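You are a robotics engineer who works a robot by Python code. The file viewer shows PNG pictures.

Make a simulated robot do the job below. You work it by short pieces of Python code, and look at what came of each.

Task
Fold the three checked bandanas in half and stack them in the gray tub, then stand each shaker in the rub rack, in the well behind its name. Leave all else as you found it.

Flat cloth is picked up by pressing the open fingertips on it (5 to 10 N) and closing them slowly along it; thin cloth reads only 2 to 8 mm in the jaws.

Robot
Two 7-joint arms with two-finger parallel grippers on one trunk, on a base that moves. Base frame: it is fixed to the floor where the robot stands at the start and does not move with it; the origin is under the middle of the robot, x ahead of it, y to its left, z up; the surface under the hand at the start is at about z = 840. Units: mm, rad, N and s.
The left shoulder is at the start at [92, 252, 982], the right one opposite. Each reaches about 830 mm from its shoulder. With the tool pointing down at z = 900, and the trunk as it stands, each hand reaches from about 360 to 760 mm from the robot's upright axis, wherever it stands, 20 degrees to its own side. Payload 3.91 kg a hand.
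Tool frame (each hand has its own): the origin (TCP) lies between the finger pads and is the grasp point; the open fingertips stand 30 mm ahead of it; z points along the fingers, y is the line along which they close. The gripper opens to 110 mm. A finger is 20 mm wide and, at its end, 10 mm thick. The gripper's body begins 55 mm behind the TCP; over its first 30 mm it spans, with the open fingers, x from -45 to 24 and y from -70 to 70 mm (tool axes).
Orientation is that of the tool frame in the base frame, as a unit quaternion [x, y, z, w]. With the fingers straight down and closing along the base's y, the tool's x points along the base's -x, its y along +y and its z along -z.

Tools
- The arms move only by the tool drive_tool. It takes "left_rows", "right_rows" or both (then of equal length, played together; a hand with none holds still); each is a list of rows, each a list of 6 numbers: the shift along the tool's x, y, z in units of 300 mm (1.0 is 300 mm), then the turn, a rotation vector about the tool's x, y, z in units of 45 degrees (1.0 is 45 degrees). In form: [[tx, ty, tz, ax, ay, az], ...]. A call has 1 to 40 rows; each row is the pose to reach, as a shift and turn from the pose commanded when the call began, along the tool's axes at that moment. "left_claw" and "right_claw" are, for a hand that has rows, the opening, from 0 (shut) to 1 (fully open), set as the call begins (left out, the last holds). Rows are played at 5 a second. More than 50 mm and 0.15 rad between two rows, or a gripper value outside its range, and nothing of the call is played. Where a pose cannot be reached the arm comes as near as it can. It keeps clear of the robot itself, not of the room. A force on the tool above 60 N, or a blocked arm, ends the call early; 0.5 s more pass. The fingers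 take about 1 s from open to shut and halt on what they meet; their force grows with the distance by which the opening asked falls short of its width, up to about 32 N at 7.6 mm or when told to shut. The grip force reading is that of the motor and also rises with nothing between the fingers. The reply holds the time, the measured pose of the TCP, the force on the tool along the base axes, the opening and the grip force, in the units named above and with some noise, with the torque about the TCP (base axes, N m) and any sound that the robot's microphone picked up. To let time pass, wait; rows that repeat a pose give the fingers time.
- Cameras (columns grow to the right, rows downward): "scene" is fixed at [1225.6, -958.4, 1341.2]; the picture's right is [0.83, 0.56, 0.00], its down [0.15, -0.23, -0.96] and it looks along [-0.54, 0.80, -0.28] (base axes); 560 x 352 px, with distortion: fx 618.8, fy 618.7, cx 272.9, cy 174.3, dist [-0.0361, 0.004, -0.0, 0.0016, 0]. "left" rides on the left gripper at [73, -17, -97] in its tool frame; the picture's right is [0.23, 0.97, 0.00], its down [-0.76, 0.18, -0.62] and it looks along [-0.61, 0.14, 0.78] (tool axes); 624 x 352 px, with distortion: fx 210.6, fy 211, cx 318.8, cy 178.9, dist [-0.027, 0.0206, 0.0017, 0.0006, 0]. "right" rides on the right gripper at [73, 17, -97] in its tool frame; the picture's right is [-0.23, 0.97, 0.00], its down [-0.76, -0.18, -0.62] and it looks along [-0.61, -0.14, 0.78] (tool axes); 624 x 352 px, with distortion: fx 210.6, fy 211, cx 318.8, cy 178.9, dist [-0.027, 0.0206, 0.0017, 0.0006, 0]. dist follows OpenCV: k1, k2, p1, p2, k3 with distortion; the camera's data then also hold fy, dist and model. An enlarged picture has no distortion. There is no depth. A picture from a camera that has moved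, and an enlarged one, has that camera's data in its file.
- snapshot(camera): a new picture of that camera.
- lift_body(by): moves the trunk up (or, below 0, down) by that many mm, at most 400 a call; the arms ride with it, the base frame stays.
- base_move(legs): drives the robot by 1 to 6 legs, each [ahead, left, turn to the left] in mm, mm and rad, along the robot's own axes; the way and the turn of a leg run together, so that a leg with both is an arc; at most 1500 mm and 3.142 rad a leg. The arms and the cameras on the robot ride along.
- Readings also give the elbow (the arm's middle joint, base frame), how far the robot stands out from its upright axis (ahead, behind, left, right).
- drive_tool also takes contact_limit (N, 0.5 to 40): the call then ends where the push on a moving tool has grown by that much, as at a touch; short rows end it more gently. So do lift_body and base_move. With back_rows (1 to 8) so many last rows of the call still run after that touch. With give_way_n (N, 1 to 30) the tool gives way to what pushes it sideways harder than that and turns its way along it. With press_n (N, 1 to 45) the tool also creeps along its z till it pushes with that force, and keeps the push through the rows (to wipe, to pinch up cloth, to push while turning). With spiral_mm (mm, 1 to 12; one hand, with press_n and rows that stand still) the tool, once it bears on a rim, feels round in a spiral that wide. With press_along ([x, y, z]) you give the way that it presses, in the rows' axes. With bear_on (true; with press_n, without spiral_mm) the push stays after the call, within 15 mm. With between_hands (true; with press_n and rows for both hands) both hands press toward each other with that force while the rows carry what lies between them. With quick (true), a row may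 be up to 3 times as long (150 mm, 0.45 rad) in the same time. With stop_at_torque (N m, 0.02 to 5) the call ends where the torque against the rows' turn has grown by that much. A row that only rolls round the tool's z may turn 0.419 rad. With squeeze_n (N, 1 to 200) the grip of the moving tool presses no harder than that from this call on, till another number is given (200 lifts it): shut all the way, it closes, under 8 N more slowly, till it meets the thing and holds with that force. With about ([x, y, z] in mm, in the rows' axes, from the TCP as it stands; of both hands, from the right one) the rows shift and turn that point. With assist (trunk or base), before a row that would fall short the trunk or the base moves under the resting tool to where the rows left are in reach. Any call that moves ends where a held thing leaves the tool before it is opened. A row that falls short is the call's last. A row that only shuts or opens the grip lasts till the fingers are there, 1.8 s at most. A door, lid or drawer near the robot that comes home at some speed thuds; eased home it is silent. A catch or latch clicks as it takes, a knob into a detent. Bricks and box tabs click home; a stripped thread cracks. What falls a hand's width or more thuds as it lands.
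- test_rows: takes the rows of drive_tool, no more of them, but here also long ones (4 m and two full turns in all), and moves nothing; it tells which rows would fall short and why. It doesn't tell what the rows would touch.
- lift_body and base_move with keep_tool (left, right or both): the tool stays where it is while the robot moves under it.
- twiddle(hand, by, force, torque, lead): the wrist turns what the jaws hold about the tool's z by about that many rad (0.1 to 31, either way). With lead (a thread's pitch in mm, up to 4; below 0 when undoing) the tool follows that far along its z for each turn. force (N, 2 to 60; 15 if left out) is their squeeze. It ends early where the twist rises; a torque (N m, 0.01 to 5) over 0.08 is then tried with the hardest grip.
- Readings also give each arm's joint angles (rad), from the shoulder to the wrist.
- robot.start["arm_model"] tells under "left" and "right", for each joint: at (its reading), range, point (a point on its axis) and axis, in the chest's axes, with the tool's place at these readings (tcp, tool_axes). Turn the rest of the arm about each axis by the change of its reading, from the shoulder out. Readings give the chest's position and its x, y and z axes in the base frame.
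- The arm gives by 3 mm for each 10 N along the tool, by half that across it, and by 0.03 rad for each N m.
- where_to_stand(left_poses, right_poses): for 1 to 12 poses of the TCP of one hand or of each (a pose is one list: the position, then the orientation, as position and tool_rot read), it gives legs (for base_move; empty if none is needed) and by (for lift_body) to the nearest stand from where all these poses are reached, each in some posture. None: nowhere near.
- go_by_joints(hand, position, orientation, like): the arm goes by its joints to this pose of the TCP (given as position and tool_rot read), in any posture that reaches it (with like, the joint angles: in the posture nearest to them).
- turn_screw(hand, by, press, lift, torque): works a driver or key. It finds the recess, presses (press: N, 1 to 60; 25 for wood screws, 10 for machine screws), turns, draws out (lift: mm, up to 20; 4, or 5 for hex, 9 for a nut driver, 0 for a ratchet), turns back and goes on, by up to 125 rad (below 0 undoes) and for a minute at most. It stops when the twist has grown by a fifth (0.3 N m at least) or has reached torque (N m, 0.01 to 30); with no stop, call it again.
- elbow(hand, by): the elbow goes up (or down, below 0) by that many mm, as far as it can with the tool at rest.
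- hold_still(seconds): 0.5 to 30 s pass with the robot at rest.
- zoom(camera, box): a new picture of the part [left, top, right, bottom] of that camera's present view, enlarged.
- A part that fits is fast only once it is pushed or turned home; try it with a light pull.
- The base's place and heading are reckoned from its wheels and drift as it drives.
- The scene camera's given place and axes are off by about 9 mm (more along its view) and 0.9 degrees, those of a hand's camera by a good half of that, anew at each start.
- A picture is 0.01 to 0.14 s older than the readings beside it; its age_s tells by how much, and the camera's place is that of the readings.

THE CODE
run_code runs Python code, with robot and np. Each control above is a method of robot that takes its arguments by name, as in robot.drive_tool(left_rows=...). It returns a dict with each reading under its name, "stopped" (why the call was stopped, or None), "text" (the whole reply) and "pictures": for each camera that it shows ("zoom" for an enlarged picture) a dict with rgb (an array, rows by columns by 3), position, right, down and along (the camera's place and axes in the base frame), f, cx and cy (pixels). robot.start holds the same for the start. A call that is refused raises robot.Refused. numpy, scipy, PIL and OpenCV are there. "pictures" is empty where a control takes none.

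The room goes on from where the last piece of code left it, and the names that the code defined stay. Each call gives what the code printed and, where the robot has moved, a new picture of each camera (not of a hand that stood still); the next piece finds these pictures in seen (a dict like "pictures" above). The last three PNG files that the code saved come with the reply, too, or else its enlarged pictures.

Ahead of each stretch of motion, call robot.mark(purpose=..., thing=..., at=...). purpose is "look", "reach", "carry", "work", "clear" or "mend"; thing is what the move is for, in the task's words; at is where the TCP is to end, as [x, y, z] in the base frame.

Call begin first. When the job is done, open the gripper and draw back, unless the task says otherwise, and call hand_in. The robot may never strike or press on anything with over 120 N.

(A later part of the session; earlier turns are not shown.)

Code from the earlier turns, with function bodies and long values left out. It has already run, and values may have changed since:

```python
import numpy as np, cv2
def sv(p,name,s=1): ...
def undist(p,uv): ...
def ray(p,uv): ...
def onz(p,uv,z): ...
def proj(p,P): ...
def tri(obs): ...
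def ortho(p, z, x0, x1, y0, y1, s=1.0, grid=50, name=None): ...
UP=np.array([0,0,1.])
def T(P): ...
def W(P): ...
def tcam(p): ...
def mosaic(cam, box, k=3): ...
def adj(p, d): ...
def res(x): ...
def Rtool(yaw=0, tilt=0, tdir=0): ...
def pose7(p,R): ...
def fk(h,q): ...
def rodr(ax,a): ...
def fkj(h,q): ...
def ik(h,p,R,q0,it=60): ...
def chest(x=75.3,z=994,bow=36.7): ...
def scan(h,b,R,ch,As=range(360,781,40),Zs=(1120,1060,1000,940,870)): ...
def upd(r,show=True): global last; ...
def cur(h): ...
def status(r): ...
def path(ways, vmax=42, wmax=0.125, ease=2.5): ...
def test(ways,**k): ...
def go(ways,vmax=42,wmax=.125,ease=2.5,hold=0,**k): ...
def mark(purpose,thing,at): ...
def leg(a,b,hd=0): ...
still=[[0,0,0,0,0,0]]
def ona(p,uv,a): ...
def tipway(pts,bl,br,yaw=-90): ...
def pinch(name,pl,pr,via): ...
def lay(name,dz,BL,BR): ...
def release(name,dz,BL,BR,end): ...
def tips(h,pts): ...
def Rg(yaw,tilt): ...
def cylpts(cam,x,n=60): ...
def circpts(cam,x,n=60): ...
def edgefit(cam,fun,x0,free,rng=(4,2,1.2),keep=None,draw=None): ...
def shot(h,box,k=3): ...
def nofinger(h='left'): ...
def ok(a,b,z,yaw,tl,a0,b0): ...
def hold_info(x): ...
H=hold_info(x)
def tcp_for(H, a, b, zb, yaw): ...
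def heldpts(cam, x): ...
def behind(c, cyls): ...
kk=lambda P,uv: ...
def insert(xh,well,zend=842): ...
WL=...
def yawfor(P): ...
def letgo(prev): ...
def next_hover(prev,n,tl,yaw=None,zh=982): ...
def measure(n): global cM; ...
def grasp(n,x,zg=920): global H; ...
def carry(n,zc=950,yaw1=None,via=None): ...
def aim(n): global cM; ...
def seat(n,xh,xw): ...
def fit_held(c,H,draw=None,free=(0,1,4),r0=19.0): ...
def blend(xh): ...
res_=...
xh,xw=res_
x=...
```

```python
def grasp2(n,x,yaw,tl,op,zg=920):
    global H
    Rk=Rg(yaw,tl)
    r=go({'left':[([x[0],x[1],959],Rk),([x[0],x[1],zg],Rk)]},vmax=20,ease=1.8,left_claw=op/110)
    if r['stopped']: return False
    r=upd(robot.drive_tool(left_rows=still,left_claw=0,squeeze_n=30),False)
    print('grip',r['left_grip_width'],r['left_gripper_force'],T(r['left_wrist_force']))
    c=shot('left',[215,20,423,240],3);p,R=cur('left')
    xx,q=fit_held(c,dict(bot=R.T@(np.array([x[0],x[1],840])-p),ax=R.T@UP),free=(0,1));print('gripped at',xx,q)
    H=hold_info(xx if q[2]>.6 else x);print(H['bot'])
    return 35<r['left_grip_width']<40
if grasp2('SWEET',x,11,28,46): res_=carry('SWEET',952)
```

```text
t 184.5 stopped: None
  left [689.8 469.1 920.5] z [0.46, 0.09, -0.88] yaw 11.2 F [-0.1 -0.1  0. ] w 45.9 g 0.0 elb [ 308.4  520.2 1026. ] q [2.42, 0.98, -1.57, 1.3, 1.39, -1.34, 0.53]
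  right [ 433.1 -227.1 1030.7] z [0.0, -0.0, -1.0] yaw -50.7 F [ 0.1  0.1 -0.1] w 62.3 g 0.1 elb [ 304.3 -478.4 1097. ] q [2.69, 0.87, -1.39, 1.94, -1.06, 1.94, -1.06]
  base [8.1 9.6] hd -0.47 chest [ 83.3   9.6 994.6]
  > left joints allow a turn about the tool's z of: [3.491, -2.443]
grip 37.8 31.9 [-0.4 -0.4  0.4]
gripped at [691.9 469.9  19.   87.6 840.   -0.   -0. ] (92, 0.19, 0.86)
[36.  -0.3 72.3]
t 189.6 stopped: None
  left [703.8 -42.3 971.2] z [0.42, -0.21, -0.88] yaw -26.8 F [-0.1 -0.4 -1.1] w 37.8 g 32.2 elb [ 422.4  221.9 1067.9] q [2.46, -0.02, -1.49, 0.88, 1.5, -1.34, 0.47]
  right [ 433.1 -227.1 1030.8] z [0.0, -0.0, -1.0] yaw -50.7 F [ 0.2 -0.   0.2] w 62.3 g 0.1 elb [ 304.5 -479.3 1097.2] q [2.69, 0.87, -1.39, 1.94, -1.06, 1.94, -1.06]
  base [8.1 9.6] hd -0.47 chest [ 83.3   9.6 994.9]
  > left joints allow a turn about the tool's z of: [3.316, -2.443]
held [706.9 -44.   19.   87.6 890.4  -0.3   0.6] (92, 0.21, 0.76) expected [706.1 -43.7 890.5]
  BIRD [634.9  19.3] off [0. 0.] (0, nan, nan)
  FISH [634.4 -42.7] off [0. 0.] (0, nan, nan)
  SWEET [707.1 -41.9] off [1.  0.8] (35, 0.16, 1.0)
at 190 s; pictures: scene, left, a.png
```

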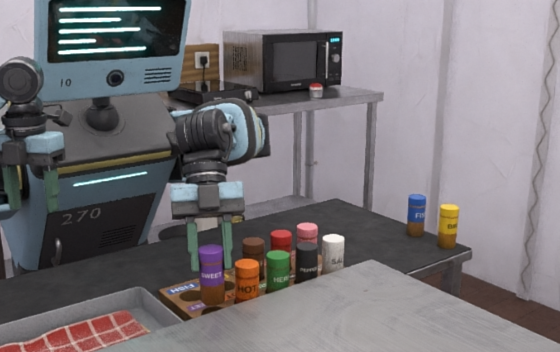

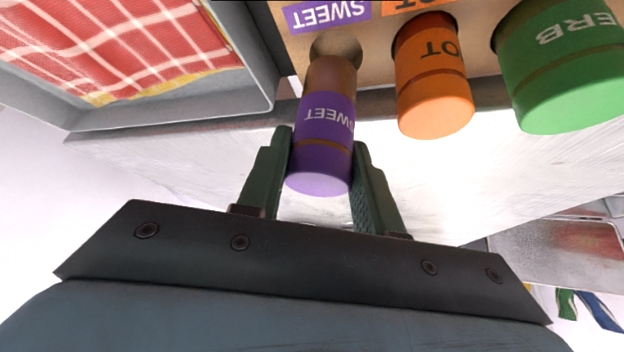

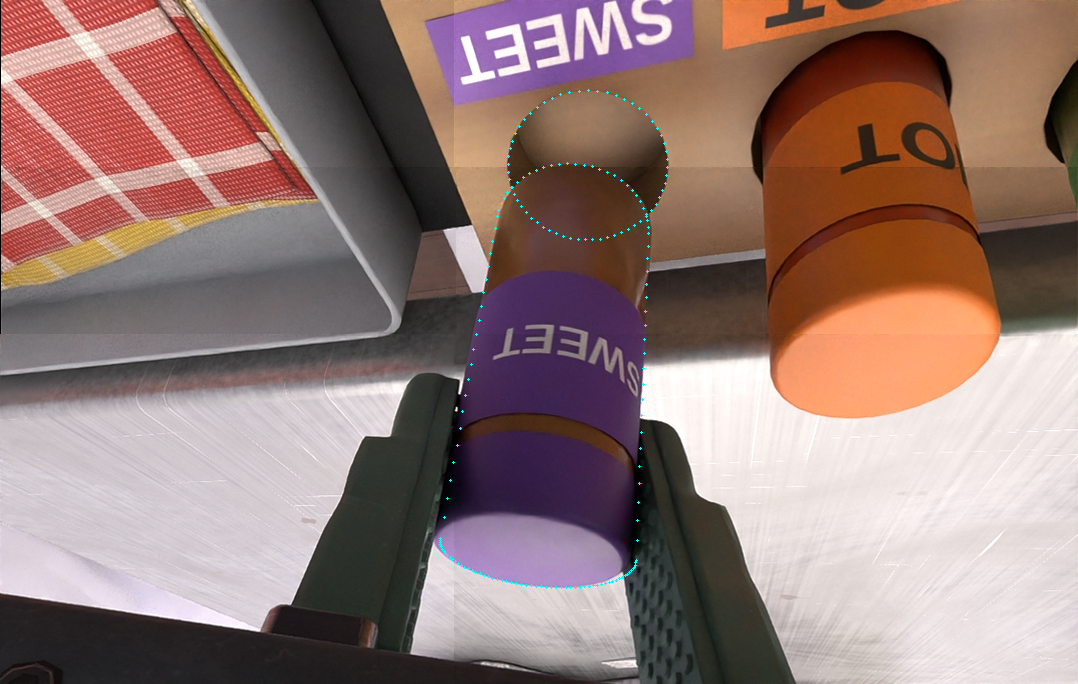

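```python
xh,xw=res_
OPEN=46/110
if seat('SWEET',blend(xh),xw): x=next_hover('SWEET','BIRD',25)
```

```text
SWEET foot z 850.1 F [ 0.4 -0.3  5.4] stopped False
opening 45.6
t 197.0 stopped: None
  left [700.1 531.4 982.4] z [0.39, 0.18, -0.9] yaw 24.2 F [-0.2 -0.5 -0.2] w 45.6 g 0.1 elb [ 332.1  491.7 1061.1] q [2.51, 0.86, -1.56, 0.92, 1.38, -1.49, 0.48]
  right [ 433.  -227.1 1030.8] z [0.0, -0.0, -1.0] yaw -50.7 F [0.  0.  0.2] w 62.3 g 0.1 elb [ 303.5 -479.7 1100. ] q [2.67, 0.87, -1.4, 1.95, -1.07, 1.93, -1.07]
  base [8.1 9.6] hd -0.47 chest [  82.4    9.6 1000.2]
  > left joints allow a turn about the tool's z of: [3.491, -2.443]
BIRD [704.7 532.6  19.2 927.6 841. ] (130, 0.19, 0.88) was (np.float64(701.3090799018121), np.float64(531.5449480926179))
at 197 s; pictures: scene, left, a.png
```

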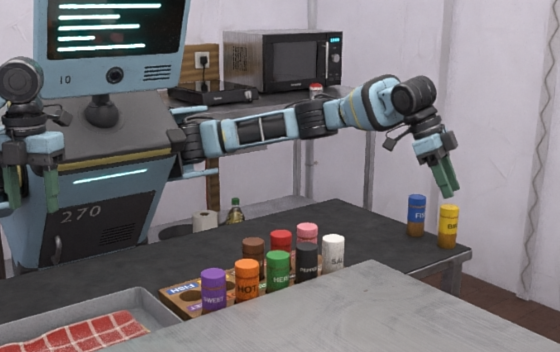

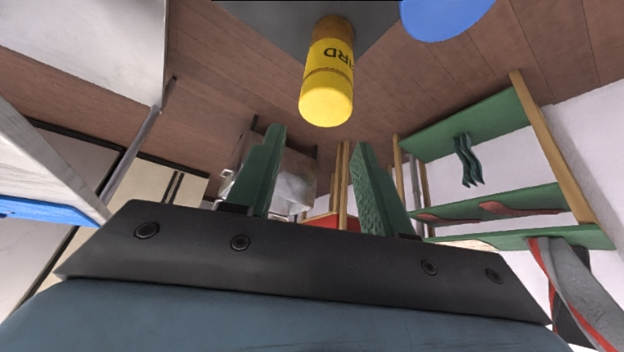

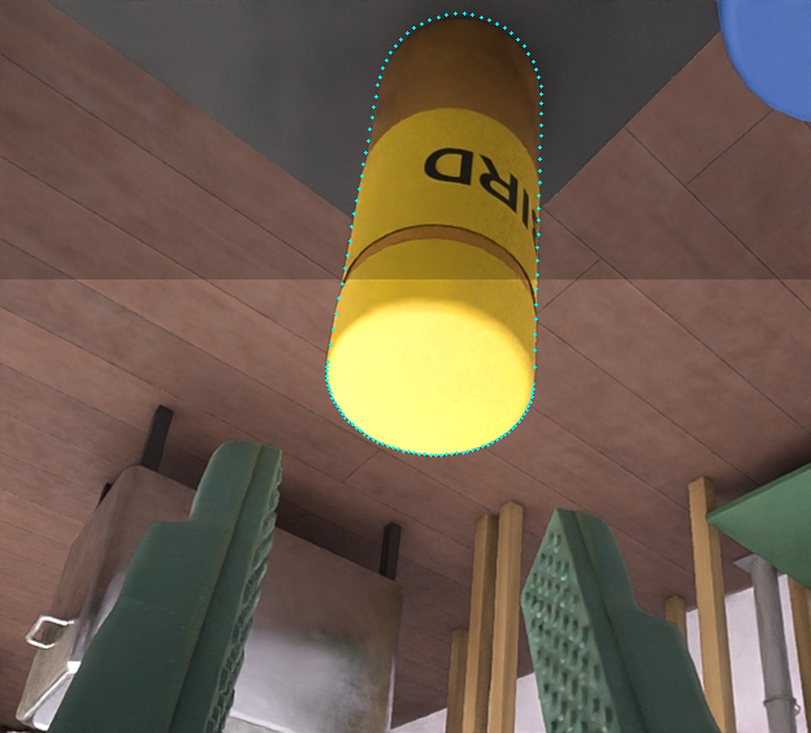

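```python
WL['BIRD']=(634.9,21.2);WL['FISH']=(634.5,-40.6)
if grasp2('BIRD',x,24,25,52): res_=carry('BIRD',956,yaw1=-18)
```

```text
t 198.3 stopped: None
  left [705.1 532.5 919.8] z [0.38, 0.17, -0.91] yaw 24.1 F [-0.1 -0.6  0. ] w 51.8 g 0.1 elb [ 328.9  500.6 1035. ] q [2.41, 0.9, -1.6, 0.99, 1.39, -1.38, 0.53]
  right [ 433.1 -227.  1030.7] z [0.0, -0.0, -1.0] yaw -50.7 F [0.4 0.  0.2] w 62.3 g 0.0 elb [ 303.5 -479.7 1100. ] q [2.67, 0.87, -1.4, 1.95, -1.07, 1.93, -1.07]
  base [8.1 9.6] hd -0.47 chest [ 82.5   9.6 999.9]
  > left joints allow a turn about the tool's z of: [3.491, -2.443]
grip 37.5 31.9 [-0.2 -0.6  0. ]
gripped at [706.  532.9  19.   87.6 840.    0.    0. ] (91, 0.13, 0.81)
[33.   0.3 73.2]
t 204.0 stopped: None
  left [633.1  21.5 971.3] z [0.4, -0.14, -0.91] yaw -18.3 F [-0.2 -0.3 -0.9] w 37.5 g 31.5 elb [ 417.6  314.8 1079.9] q [2.48, 0.26, -1.5, 1.4, 1.49, -1.47, 0.86]
  right [ 433.1 -227.1 1030.8] z [0.0, -0.0, -1.0] yaw -50.7 F [0.2 0.1 0.1] w 62.3 g 0.0 elb [ 303.5 -479.7 1100. ] q [2.67, 0.87, -1.4, 1.95, -1.07, 1.93, -1.07]
  base [8.2 9.6] hd -0.47 chest [  82.4    9.5 1000.4]
  > left joints allow a turn about the tool's z of: [3.84, -2.094]
held [634.7  20.6  19.   87.6 890.4   0.3   0.4] (91, 0.11, 0.88) expected [633.9  21.  891. ]
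  BIRD [634.8  21. ] off [-0.1 -0.2] (33, 0.08, 1.0)
  FISH [634.3 -41.1] off [-0.2 -0.5] (60, 0.01, 1.0)
at 204 s; pictures: scene, left, a.png
```

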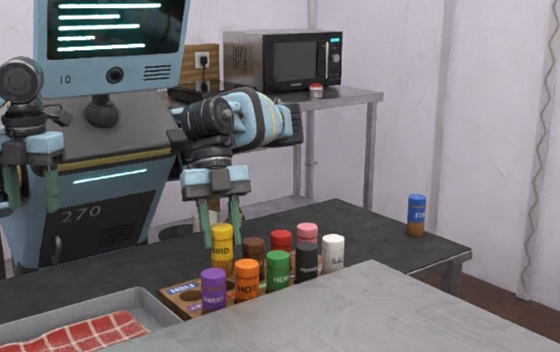

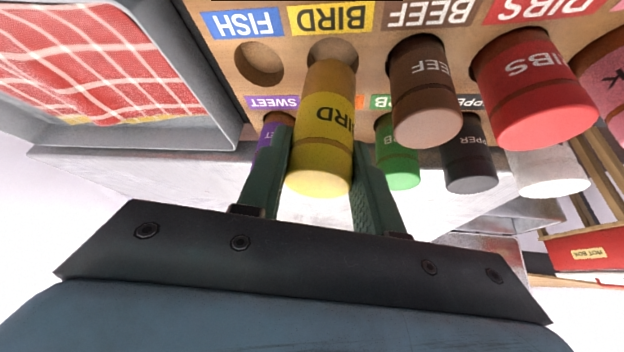

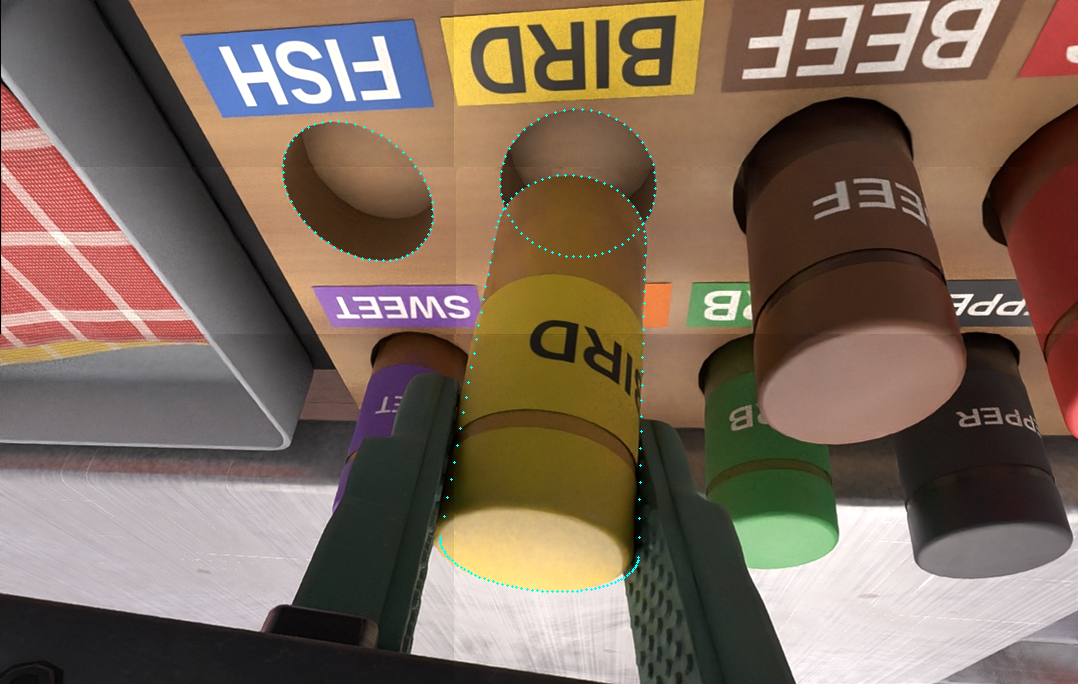

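```python
xh,xw=res_
if seat('BIRD',blend(xh),xw): x=next_hover('BIRD','FISH',22,20)
```

```text
BIRD foot z 849.2 F [0.4 0.1 4.4] stopped False
opening 45.6
t 210.8 stopped: None
  left [616.4 532.7 983.4] z [0.35, 0.13, -0.93] yaw 20.2 F [-0.1 -0.8 -0.2] w 45.6 g 0.0 elb [ 266.7  545.6 1045.9] q [2.54, 1.12, -1.52, 1.33, 1.42, -1.62, 0.55]
  right [ 433.  -227.1 1030.7] z [0.0, -0.0, -1.0] yaw -50.7 F [ 0.1 -0.1  0. ] w 62.3 g 0.1 elb [ 303.5 -479.7 1100. ] q [2.67, 0.87, -1.4, 1.95, -1.07, 1.93, -1.07]
  base [8.1 9.6] hd -0.47 chest [  82.3    9.5 1000.2]
  > left joints allow a turn about the tool's z of: [3.491, -2.443]
FISH [618.1 532.2  19.2 927.6 841. ] (130, 0.12, 0.87) was (np.float64(616.9672259438127), np.float64(532.8196101119918))
at 211 s; pictures: scene, left, a.png
```

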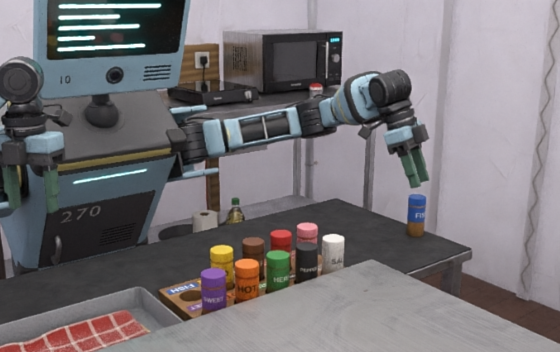

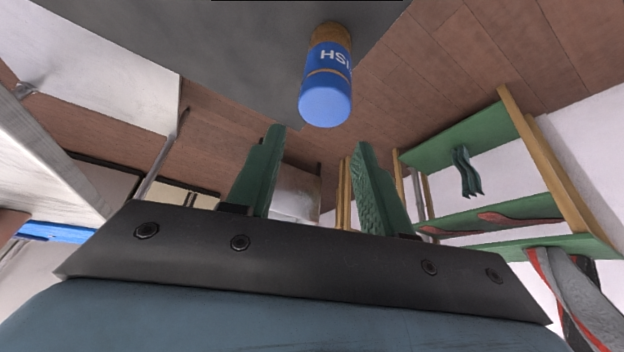

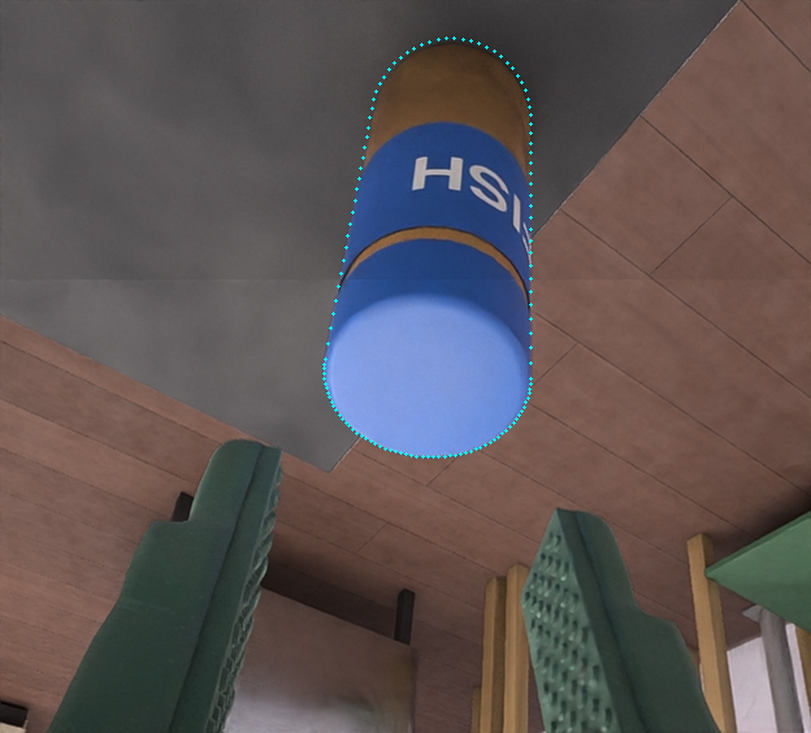

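```python
if grasp2('FISH',x,20,22,52): res_=carry('FISH',956,yaw1=-20)
```

```text
t 212.2 stopped: None
  left [617.6 532.2 920. ] z [0.35, 0.14, -0.93] yaw 19.9 F [ 0.1 -0.2  0. ] w 51.5 g 0.1 elb [ 254.3  556.2 1025. ] q [2.45, 1.18, -1.58, 1.43, 1.41, -1.48, 0.59]
  right [ 433.1 -227.1 1030.8] z [0.0, -0.0, -1.0] yaw -50.7 F [ 0.1 -0.1 -0.1] w 62.3 g 0.0 elb [ 303.7 -479.6 1099.1] q [2.68, 0.87, -1.4, 1.95, -1.07, 1.93, -1.07]
  base [8.1 9.6] hd -0.47 chest [ 82.5   9.4 999.5]
  > left joints allow a turn about the tool's z of: [3.491, -2.443]
grip 37.8 32.1 [-0.1 -0.3  0.4]
gripped at [619.3 532.5  19.   87.6 840.   -0.   -0. ] (91, 0.16, 0.8)
[28.8 -1.2 74.8]
t 217.6 stopped: None
  left [635.1 -39.5 972.8] z [0.36, -0.13, -0.93] yaw -20.0 F [ 0.3 -0.1 -0.9] w 37.8 g 31.7 elb [ 420.8  248.  1084.1] q [2.49, 0.06, -1.49, 1.18, 1.52, -1.49, 0.79]
  right [ 433.1 -227.  1030.8] z [0.0, -0.0, -1.0] yaw -50.7 F [-0.  -0.2  0.3] w 62.3 g 0.0 elb [ 303.5 -479.7 1100. ] q [2.67, 0.87, -1.4, 1.95, -1.07, 1.93, -1.07]
  base [8.1 9.6] hd -0.47 chest [  82.2    9.9 1000.3]
  > left joints allow a turn about the tool's z of: [3.665, -2.269]
held [637.4 -41.3  19.   87.6 892.1   0.1   0.6] (89, 0.12, 0.85) expected [636.4 -41.  892.7]
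  FISH [634.9 -40.9] off [ 0.4 -0.3] (35, 0.11, 1.0)
at 218 s; pictures: scene, left, a.png
```

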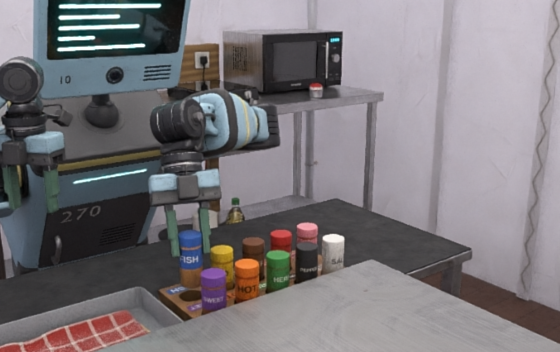

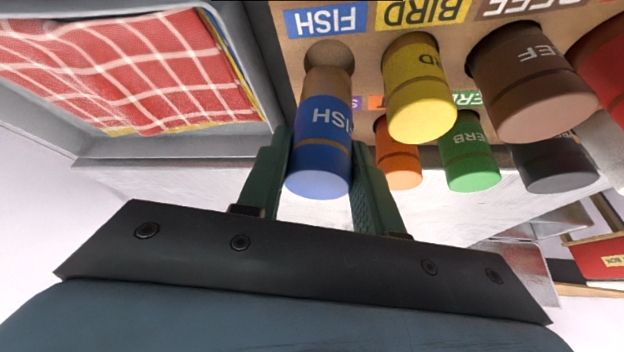

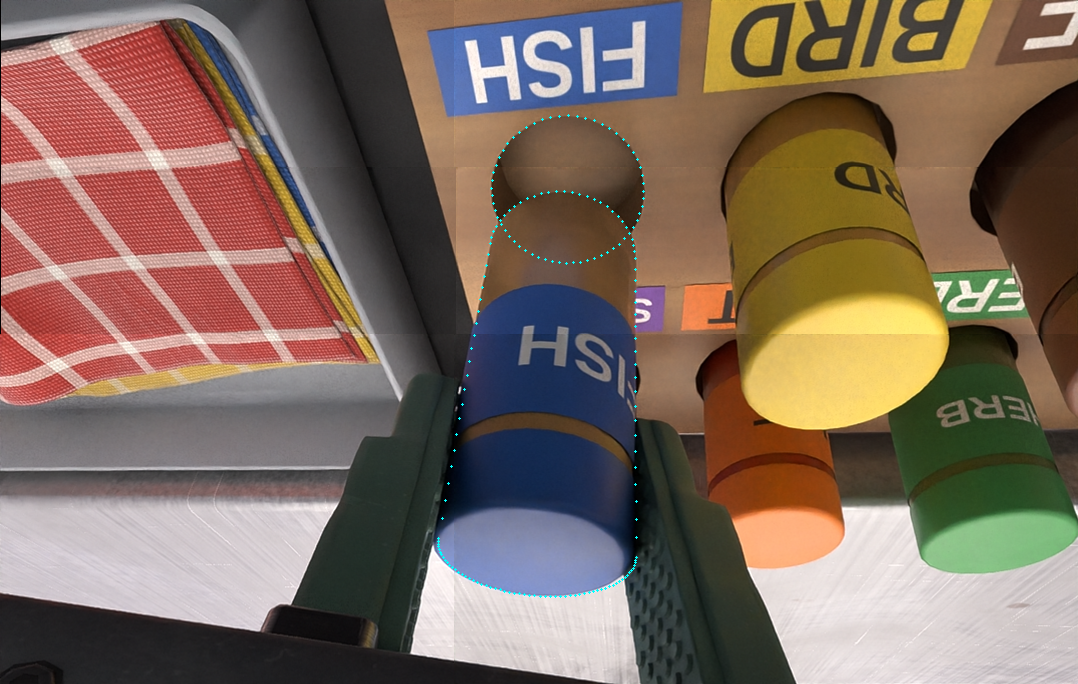

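```python
xh,xw=res_
if seat('FISH',blend(xh),xw):
    p,R=cur('left');mark('clear','FISH shaker',[490,70,1050])
    r=upd(robot.drive_tool(left_rows=still,left_claw=OPEN),False)
    r=go({'left':[(np.r_[p[:2],975],R),([600,-20,1010],Rg(-19,22)),([490,70,1050],Rg(-15,22))]},vmax=38)
    c=shot('left',[0,0,624,250],2.4);sv(c,'a.png')
    ortho(c,848,560,780,-450,-80,3,grid=25,name='b.png')
    z=robot.zoom(camera='scene',box=[150,210,370,348])['pictures']['zoom'];sv(z,'c.png',2)
```

```text
FISH foot z 849.6 F [1.1 0.1 5.2] stopped False
t 223.3 stopped: None
  left [ 489.7   69.3 1047.3] z [0.36, -0.09, -0.93] yaw -15.0 F [ 0.1 -0.5  0. ] w 45.6 g 0.0 elb [ 378.2  378.1 1133. ] q [2.67, 0.45, -1.37, 1.84, 1.73, -1.69, 1.18]
  right [ 433.  -227.1 1030.7] z [0.0, -0.0, -1.0] yaw -50.7 F [0.2 0.1 0.3] w 62.3 g 0.1 elb [ 303.6 -479.7 1099.1] q [2.68, 0.87, -1.4, 1.95, -1.07, 1.93, -1.07]
  base [8.2 9.6] hd -0.47 chest [ 82.3   9.8 999.2]
  > left joints allow a turn about the tool's z of: [4.189, -1.745]
at 223 s; pictures: scene, left, a.png, b.png, c.png
```

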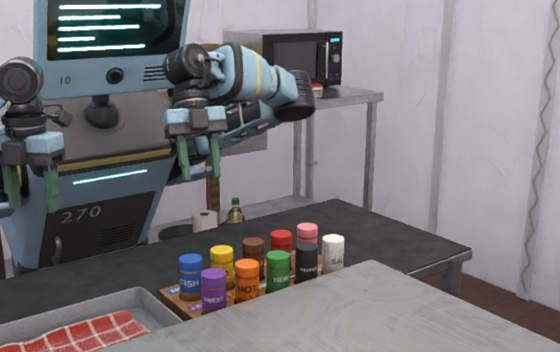

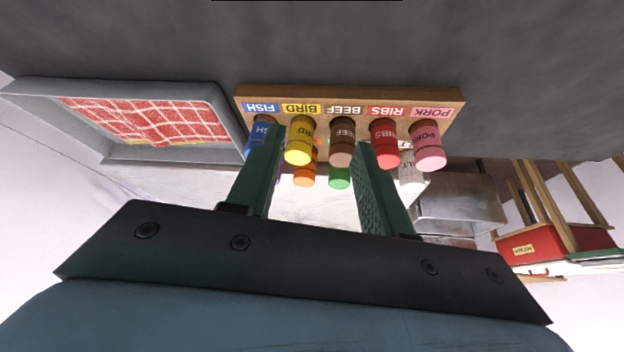

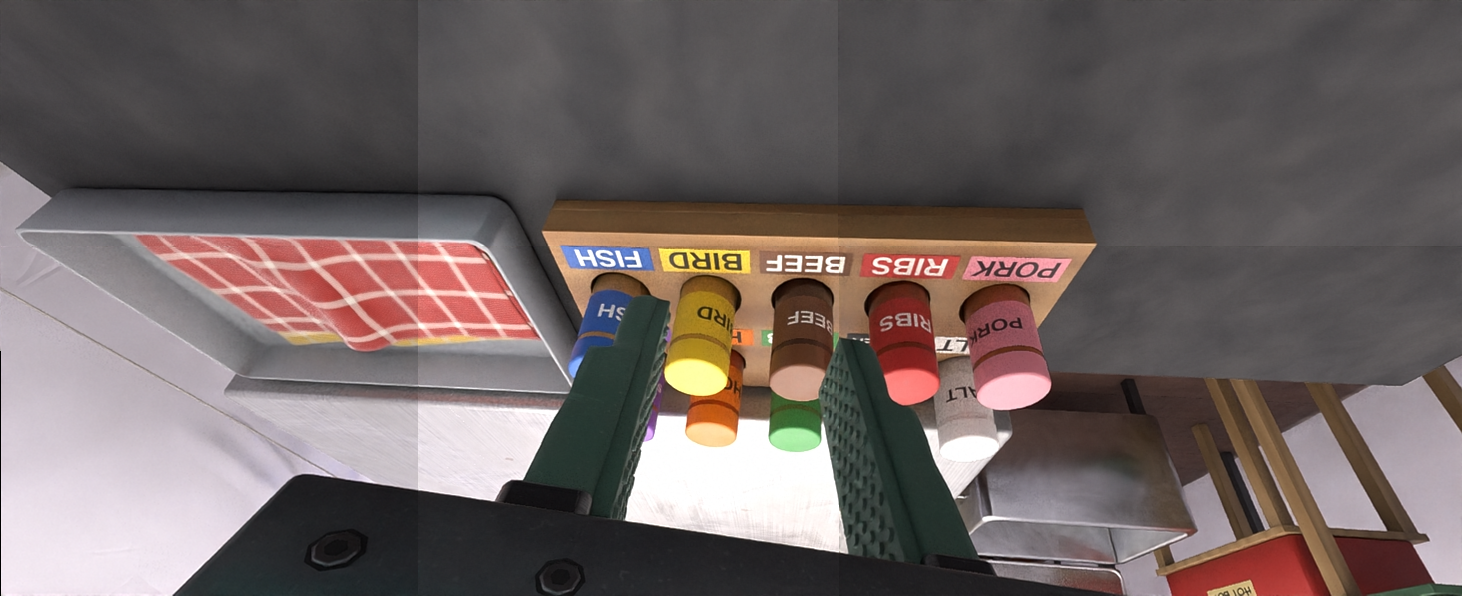

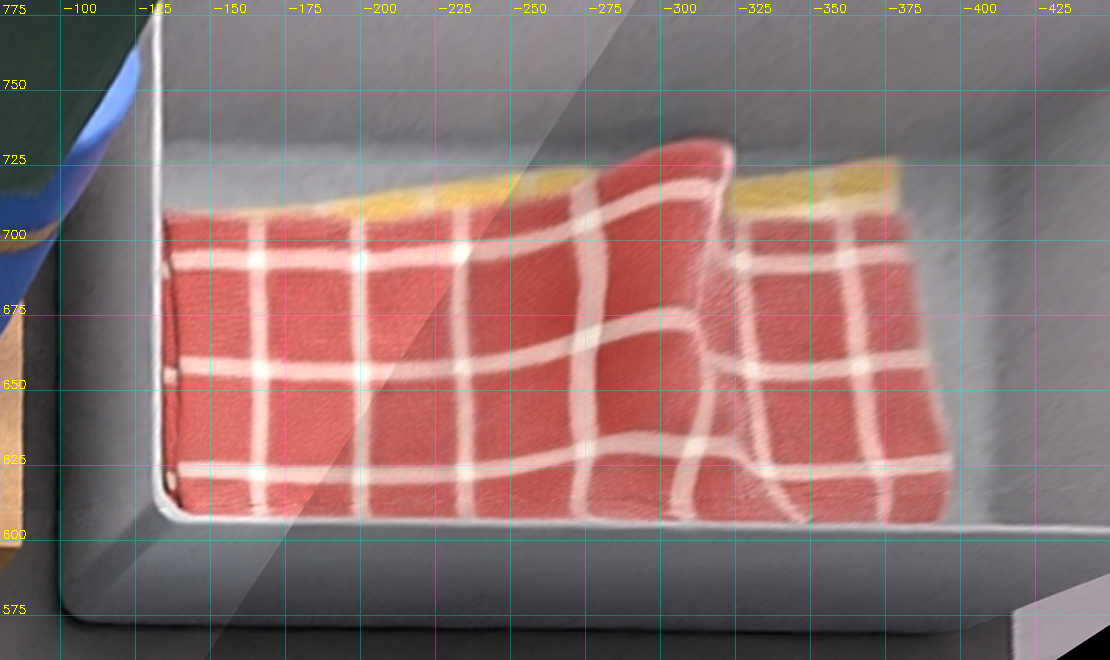

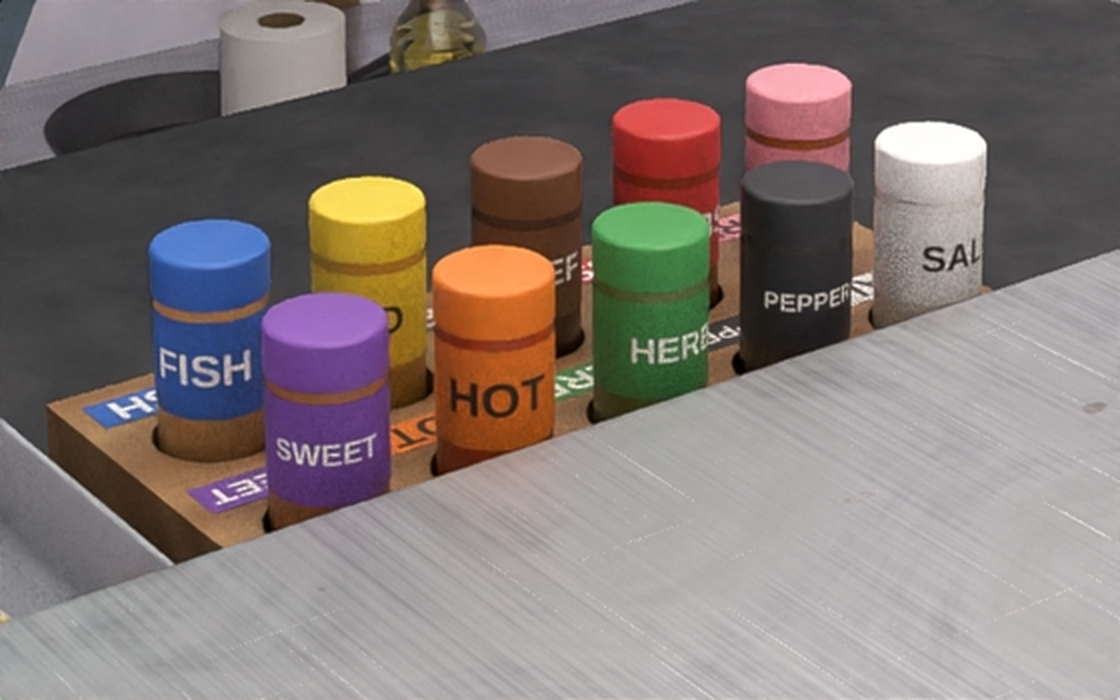

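```python
c=shot('right',[360,40,620,220],3.5);sv(c,'a.png',1.2)
z=robot.zoom(camera='scene',box=[0,260,180,352])['pictures']['zoom'];sv(z,'c.png',1.8)
```

```text
at 223 s; pictures: a.png, c.png
```

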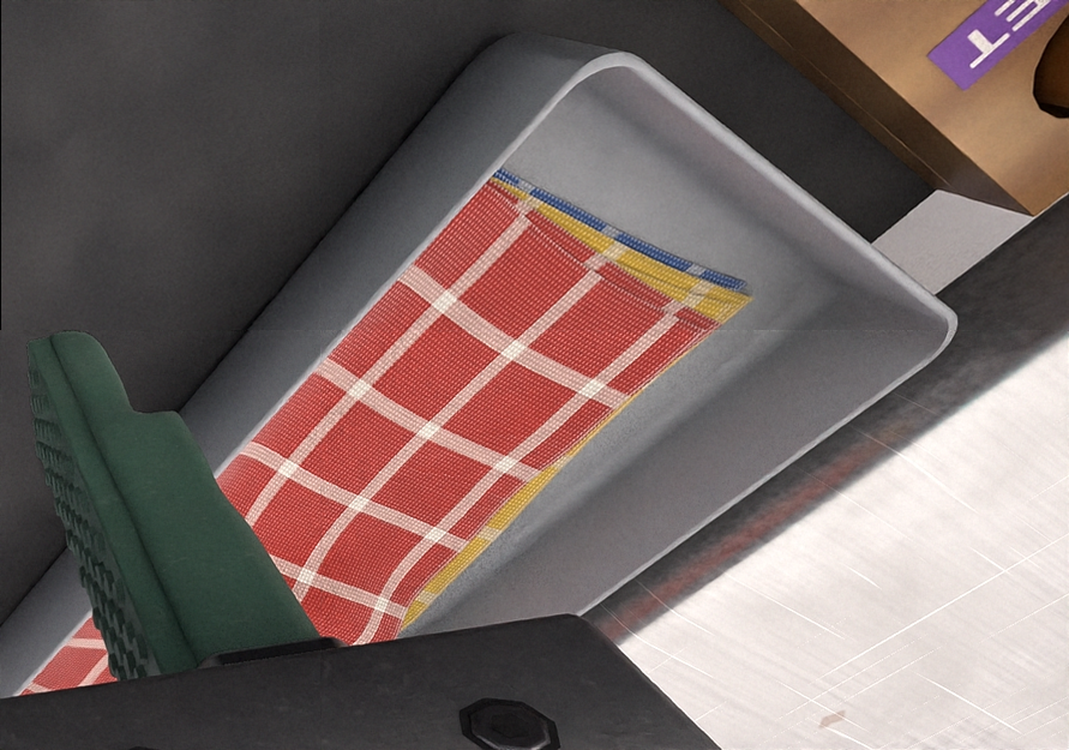

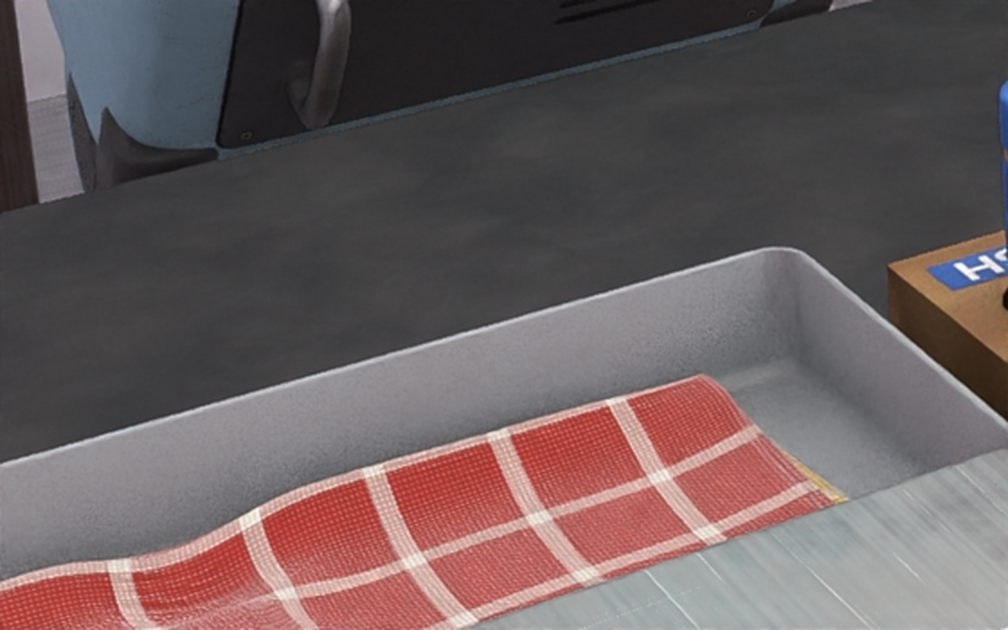

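Request:
hand_in()

```text
Handed in.
```

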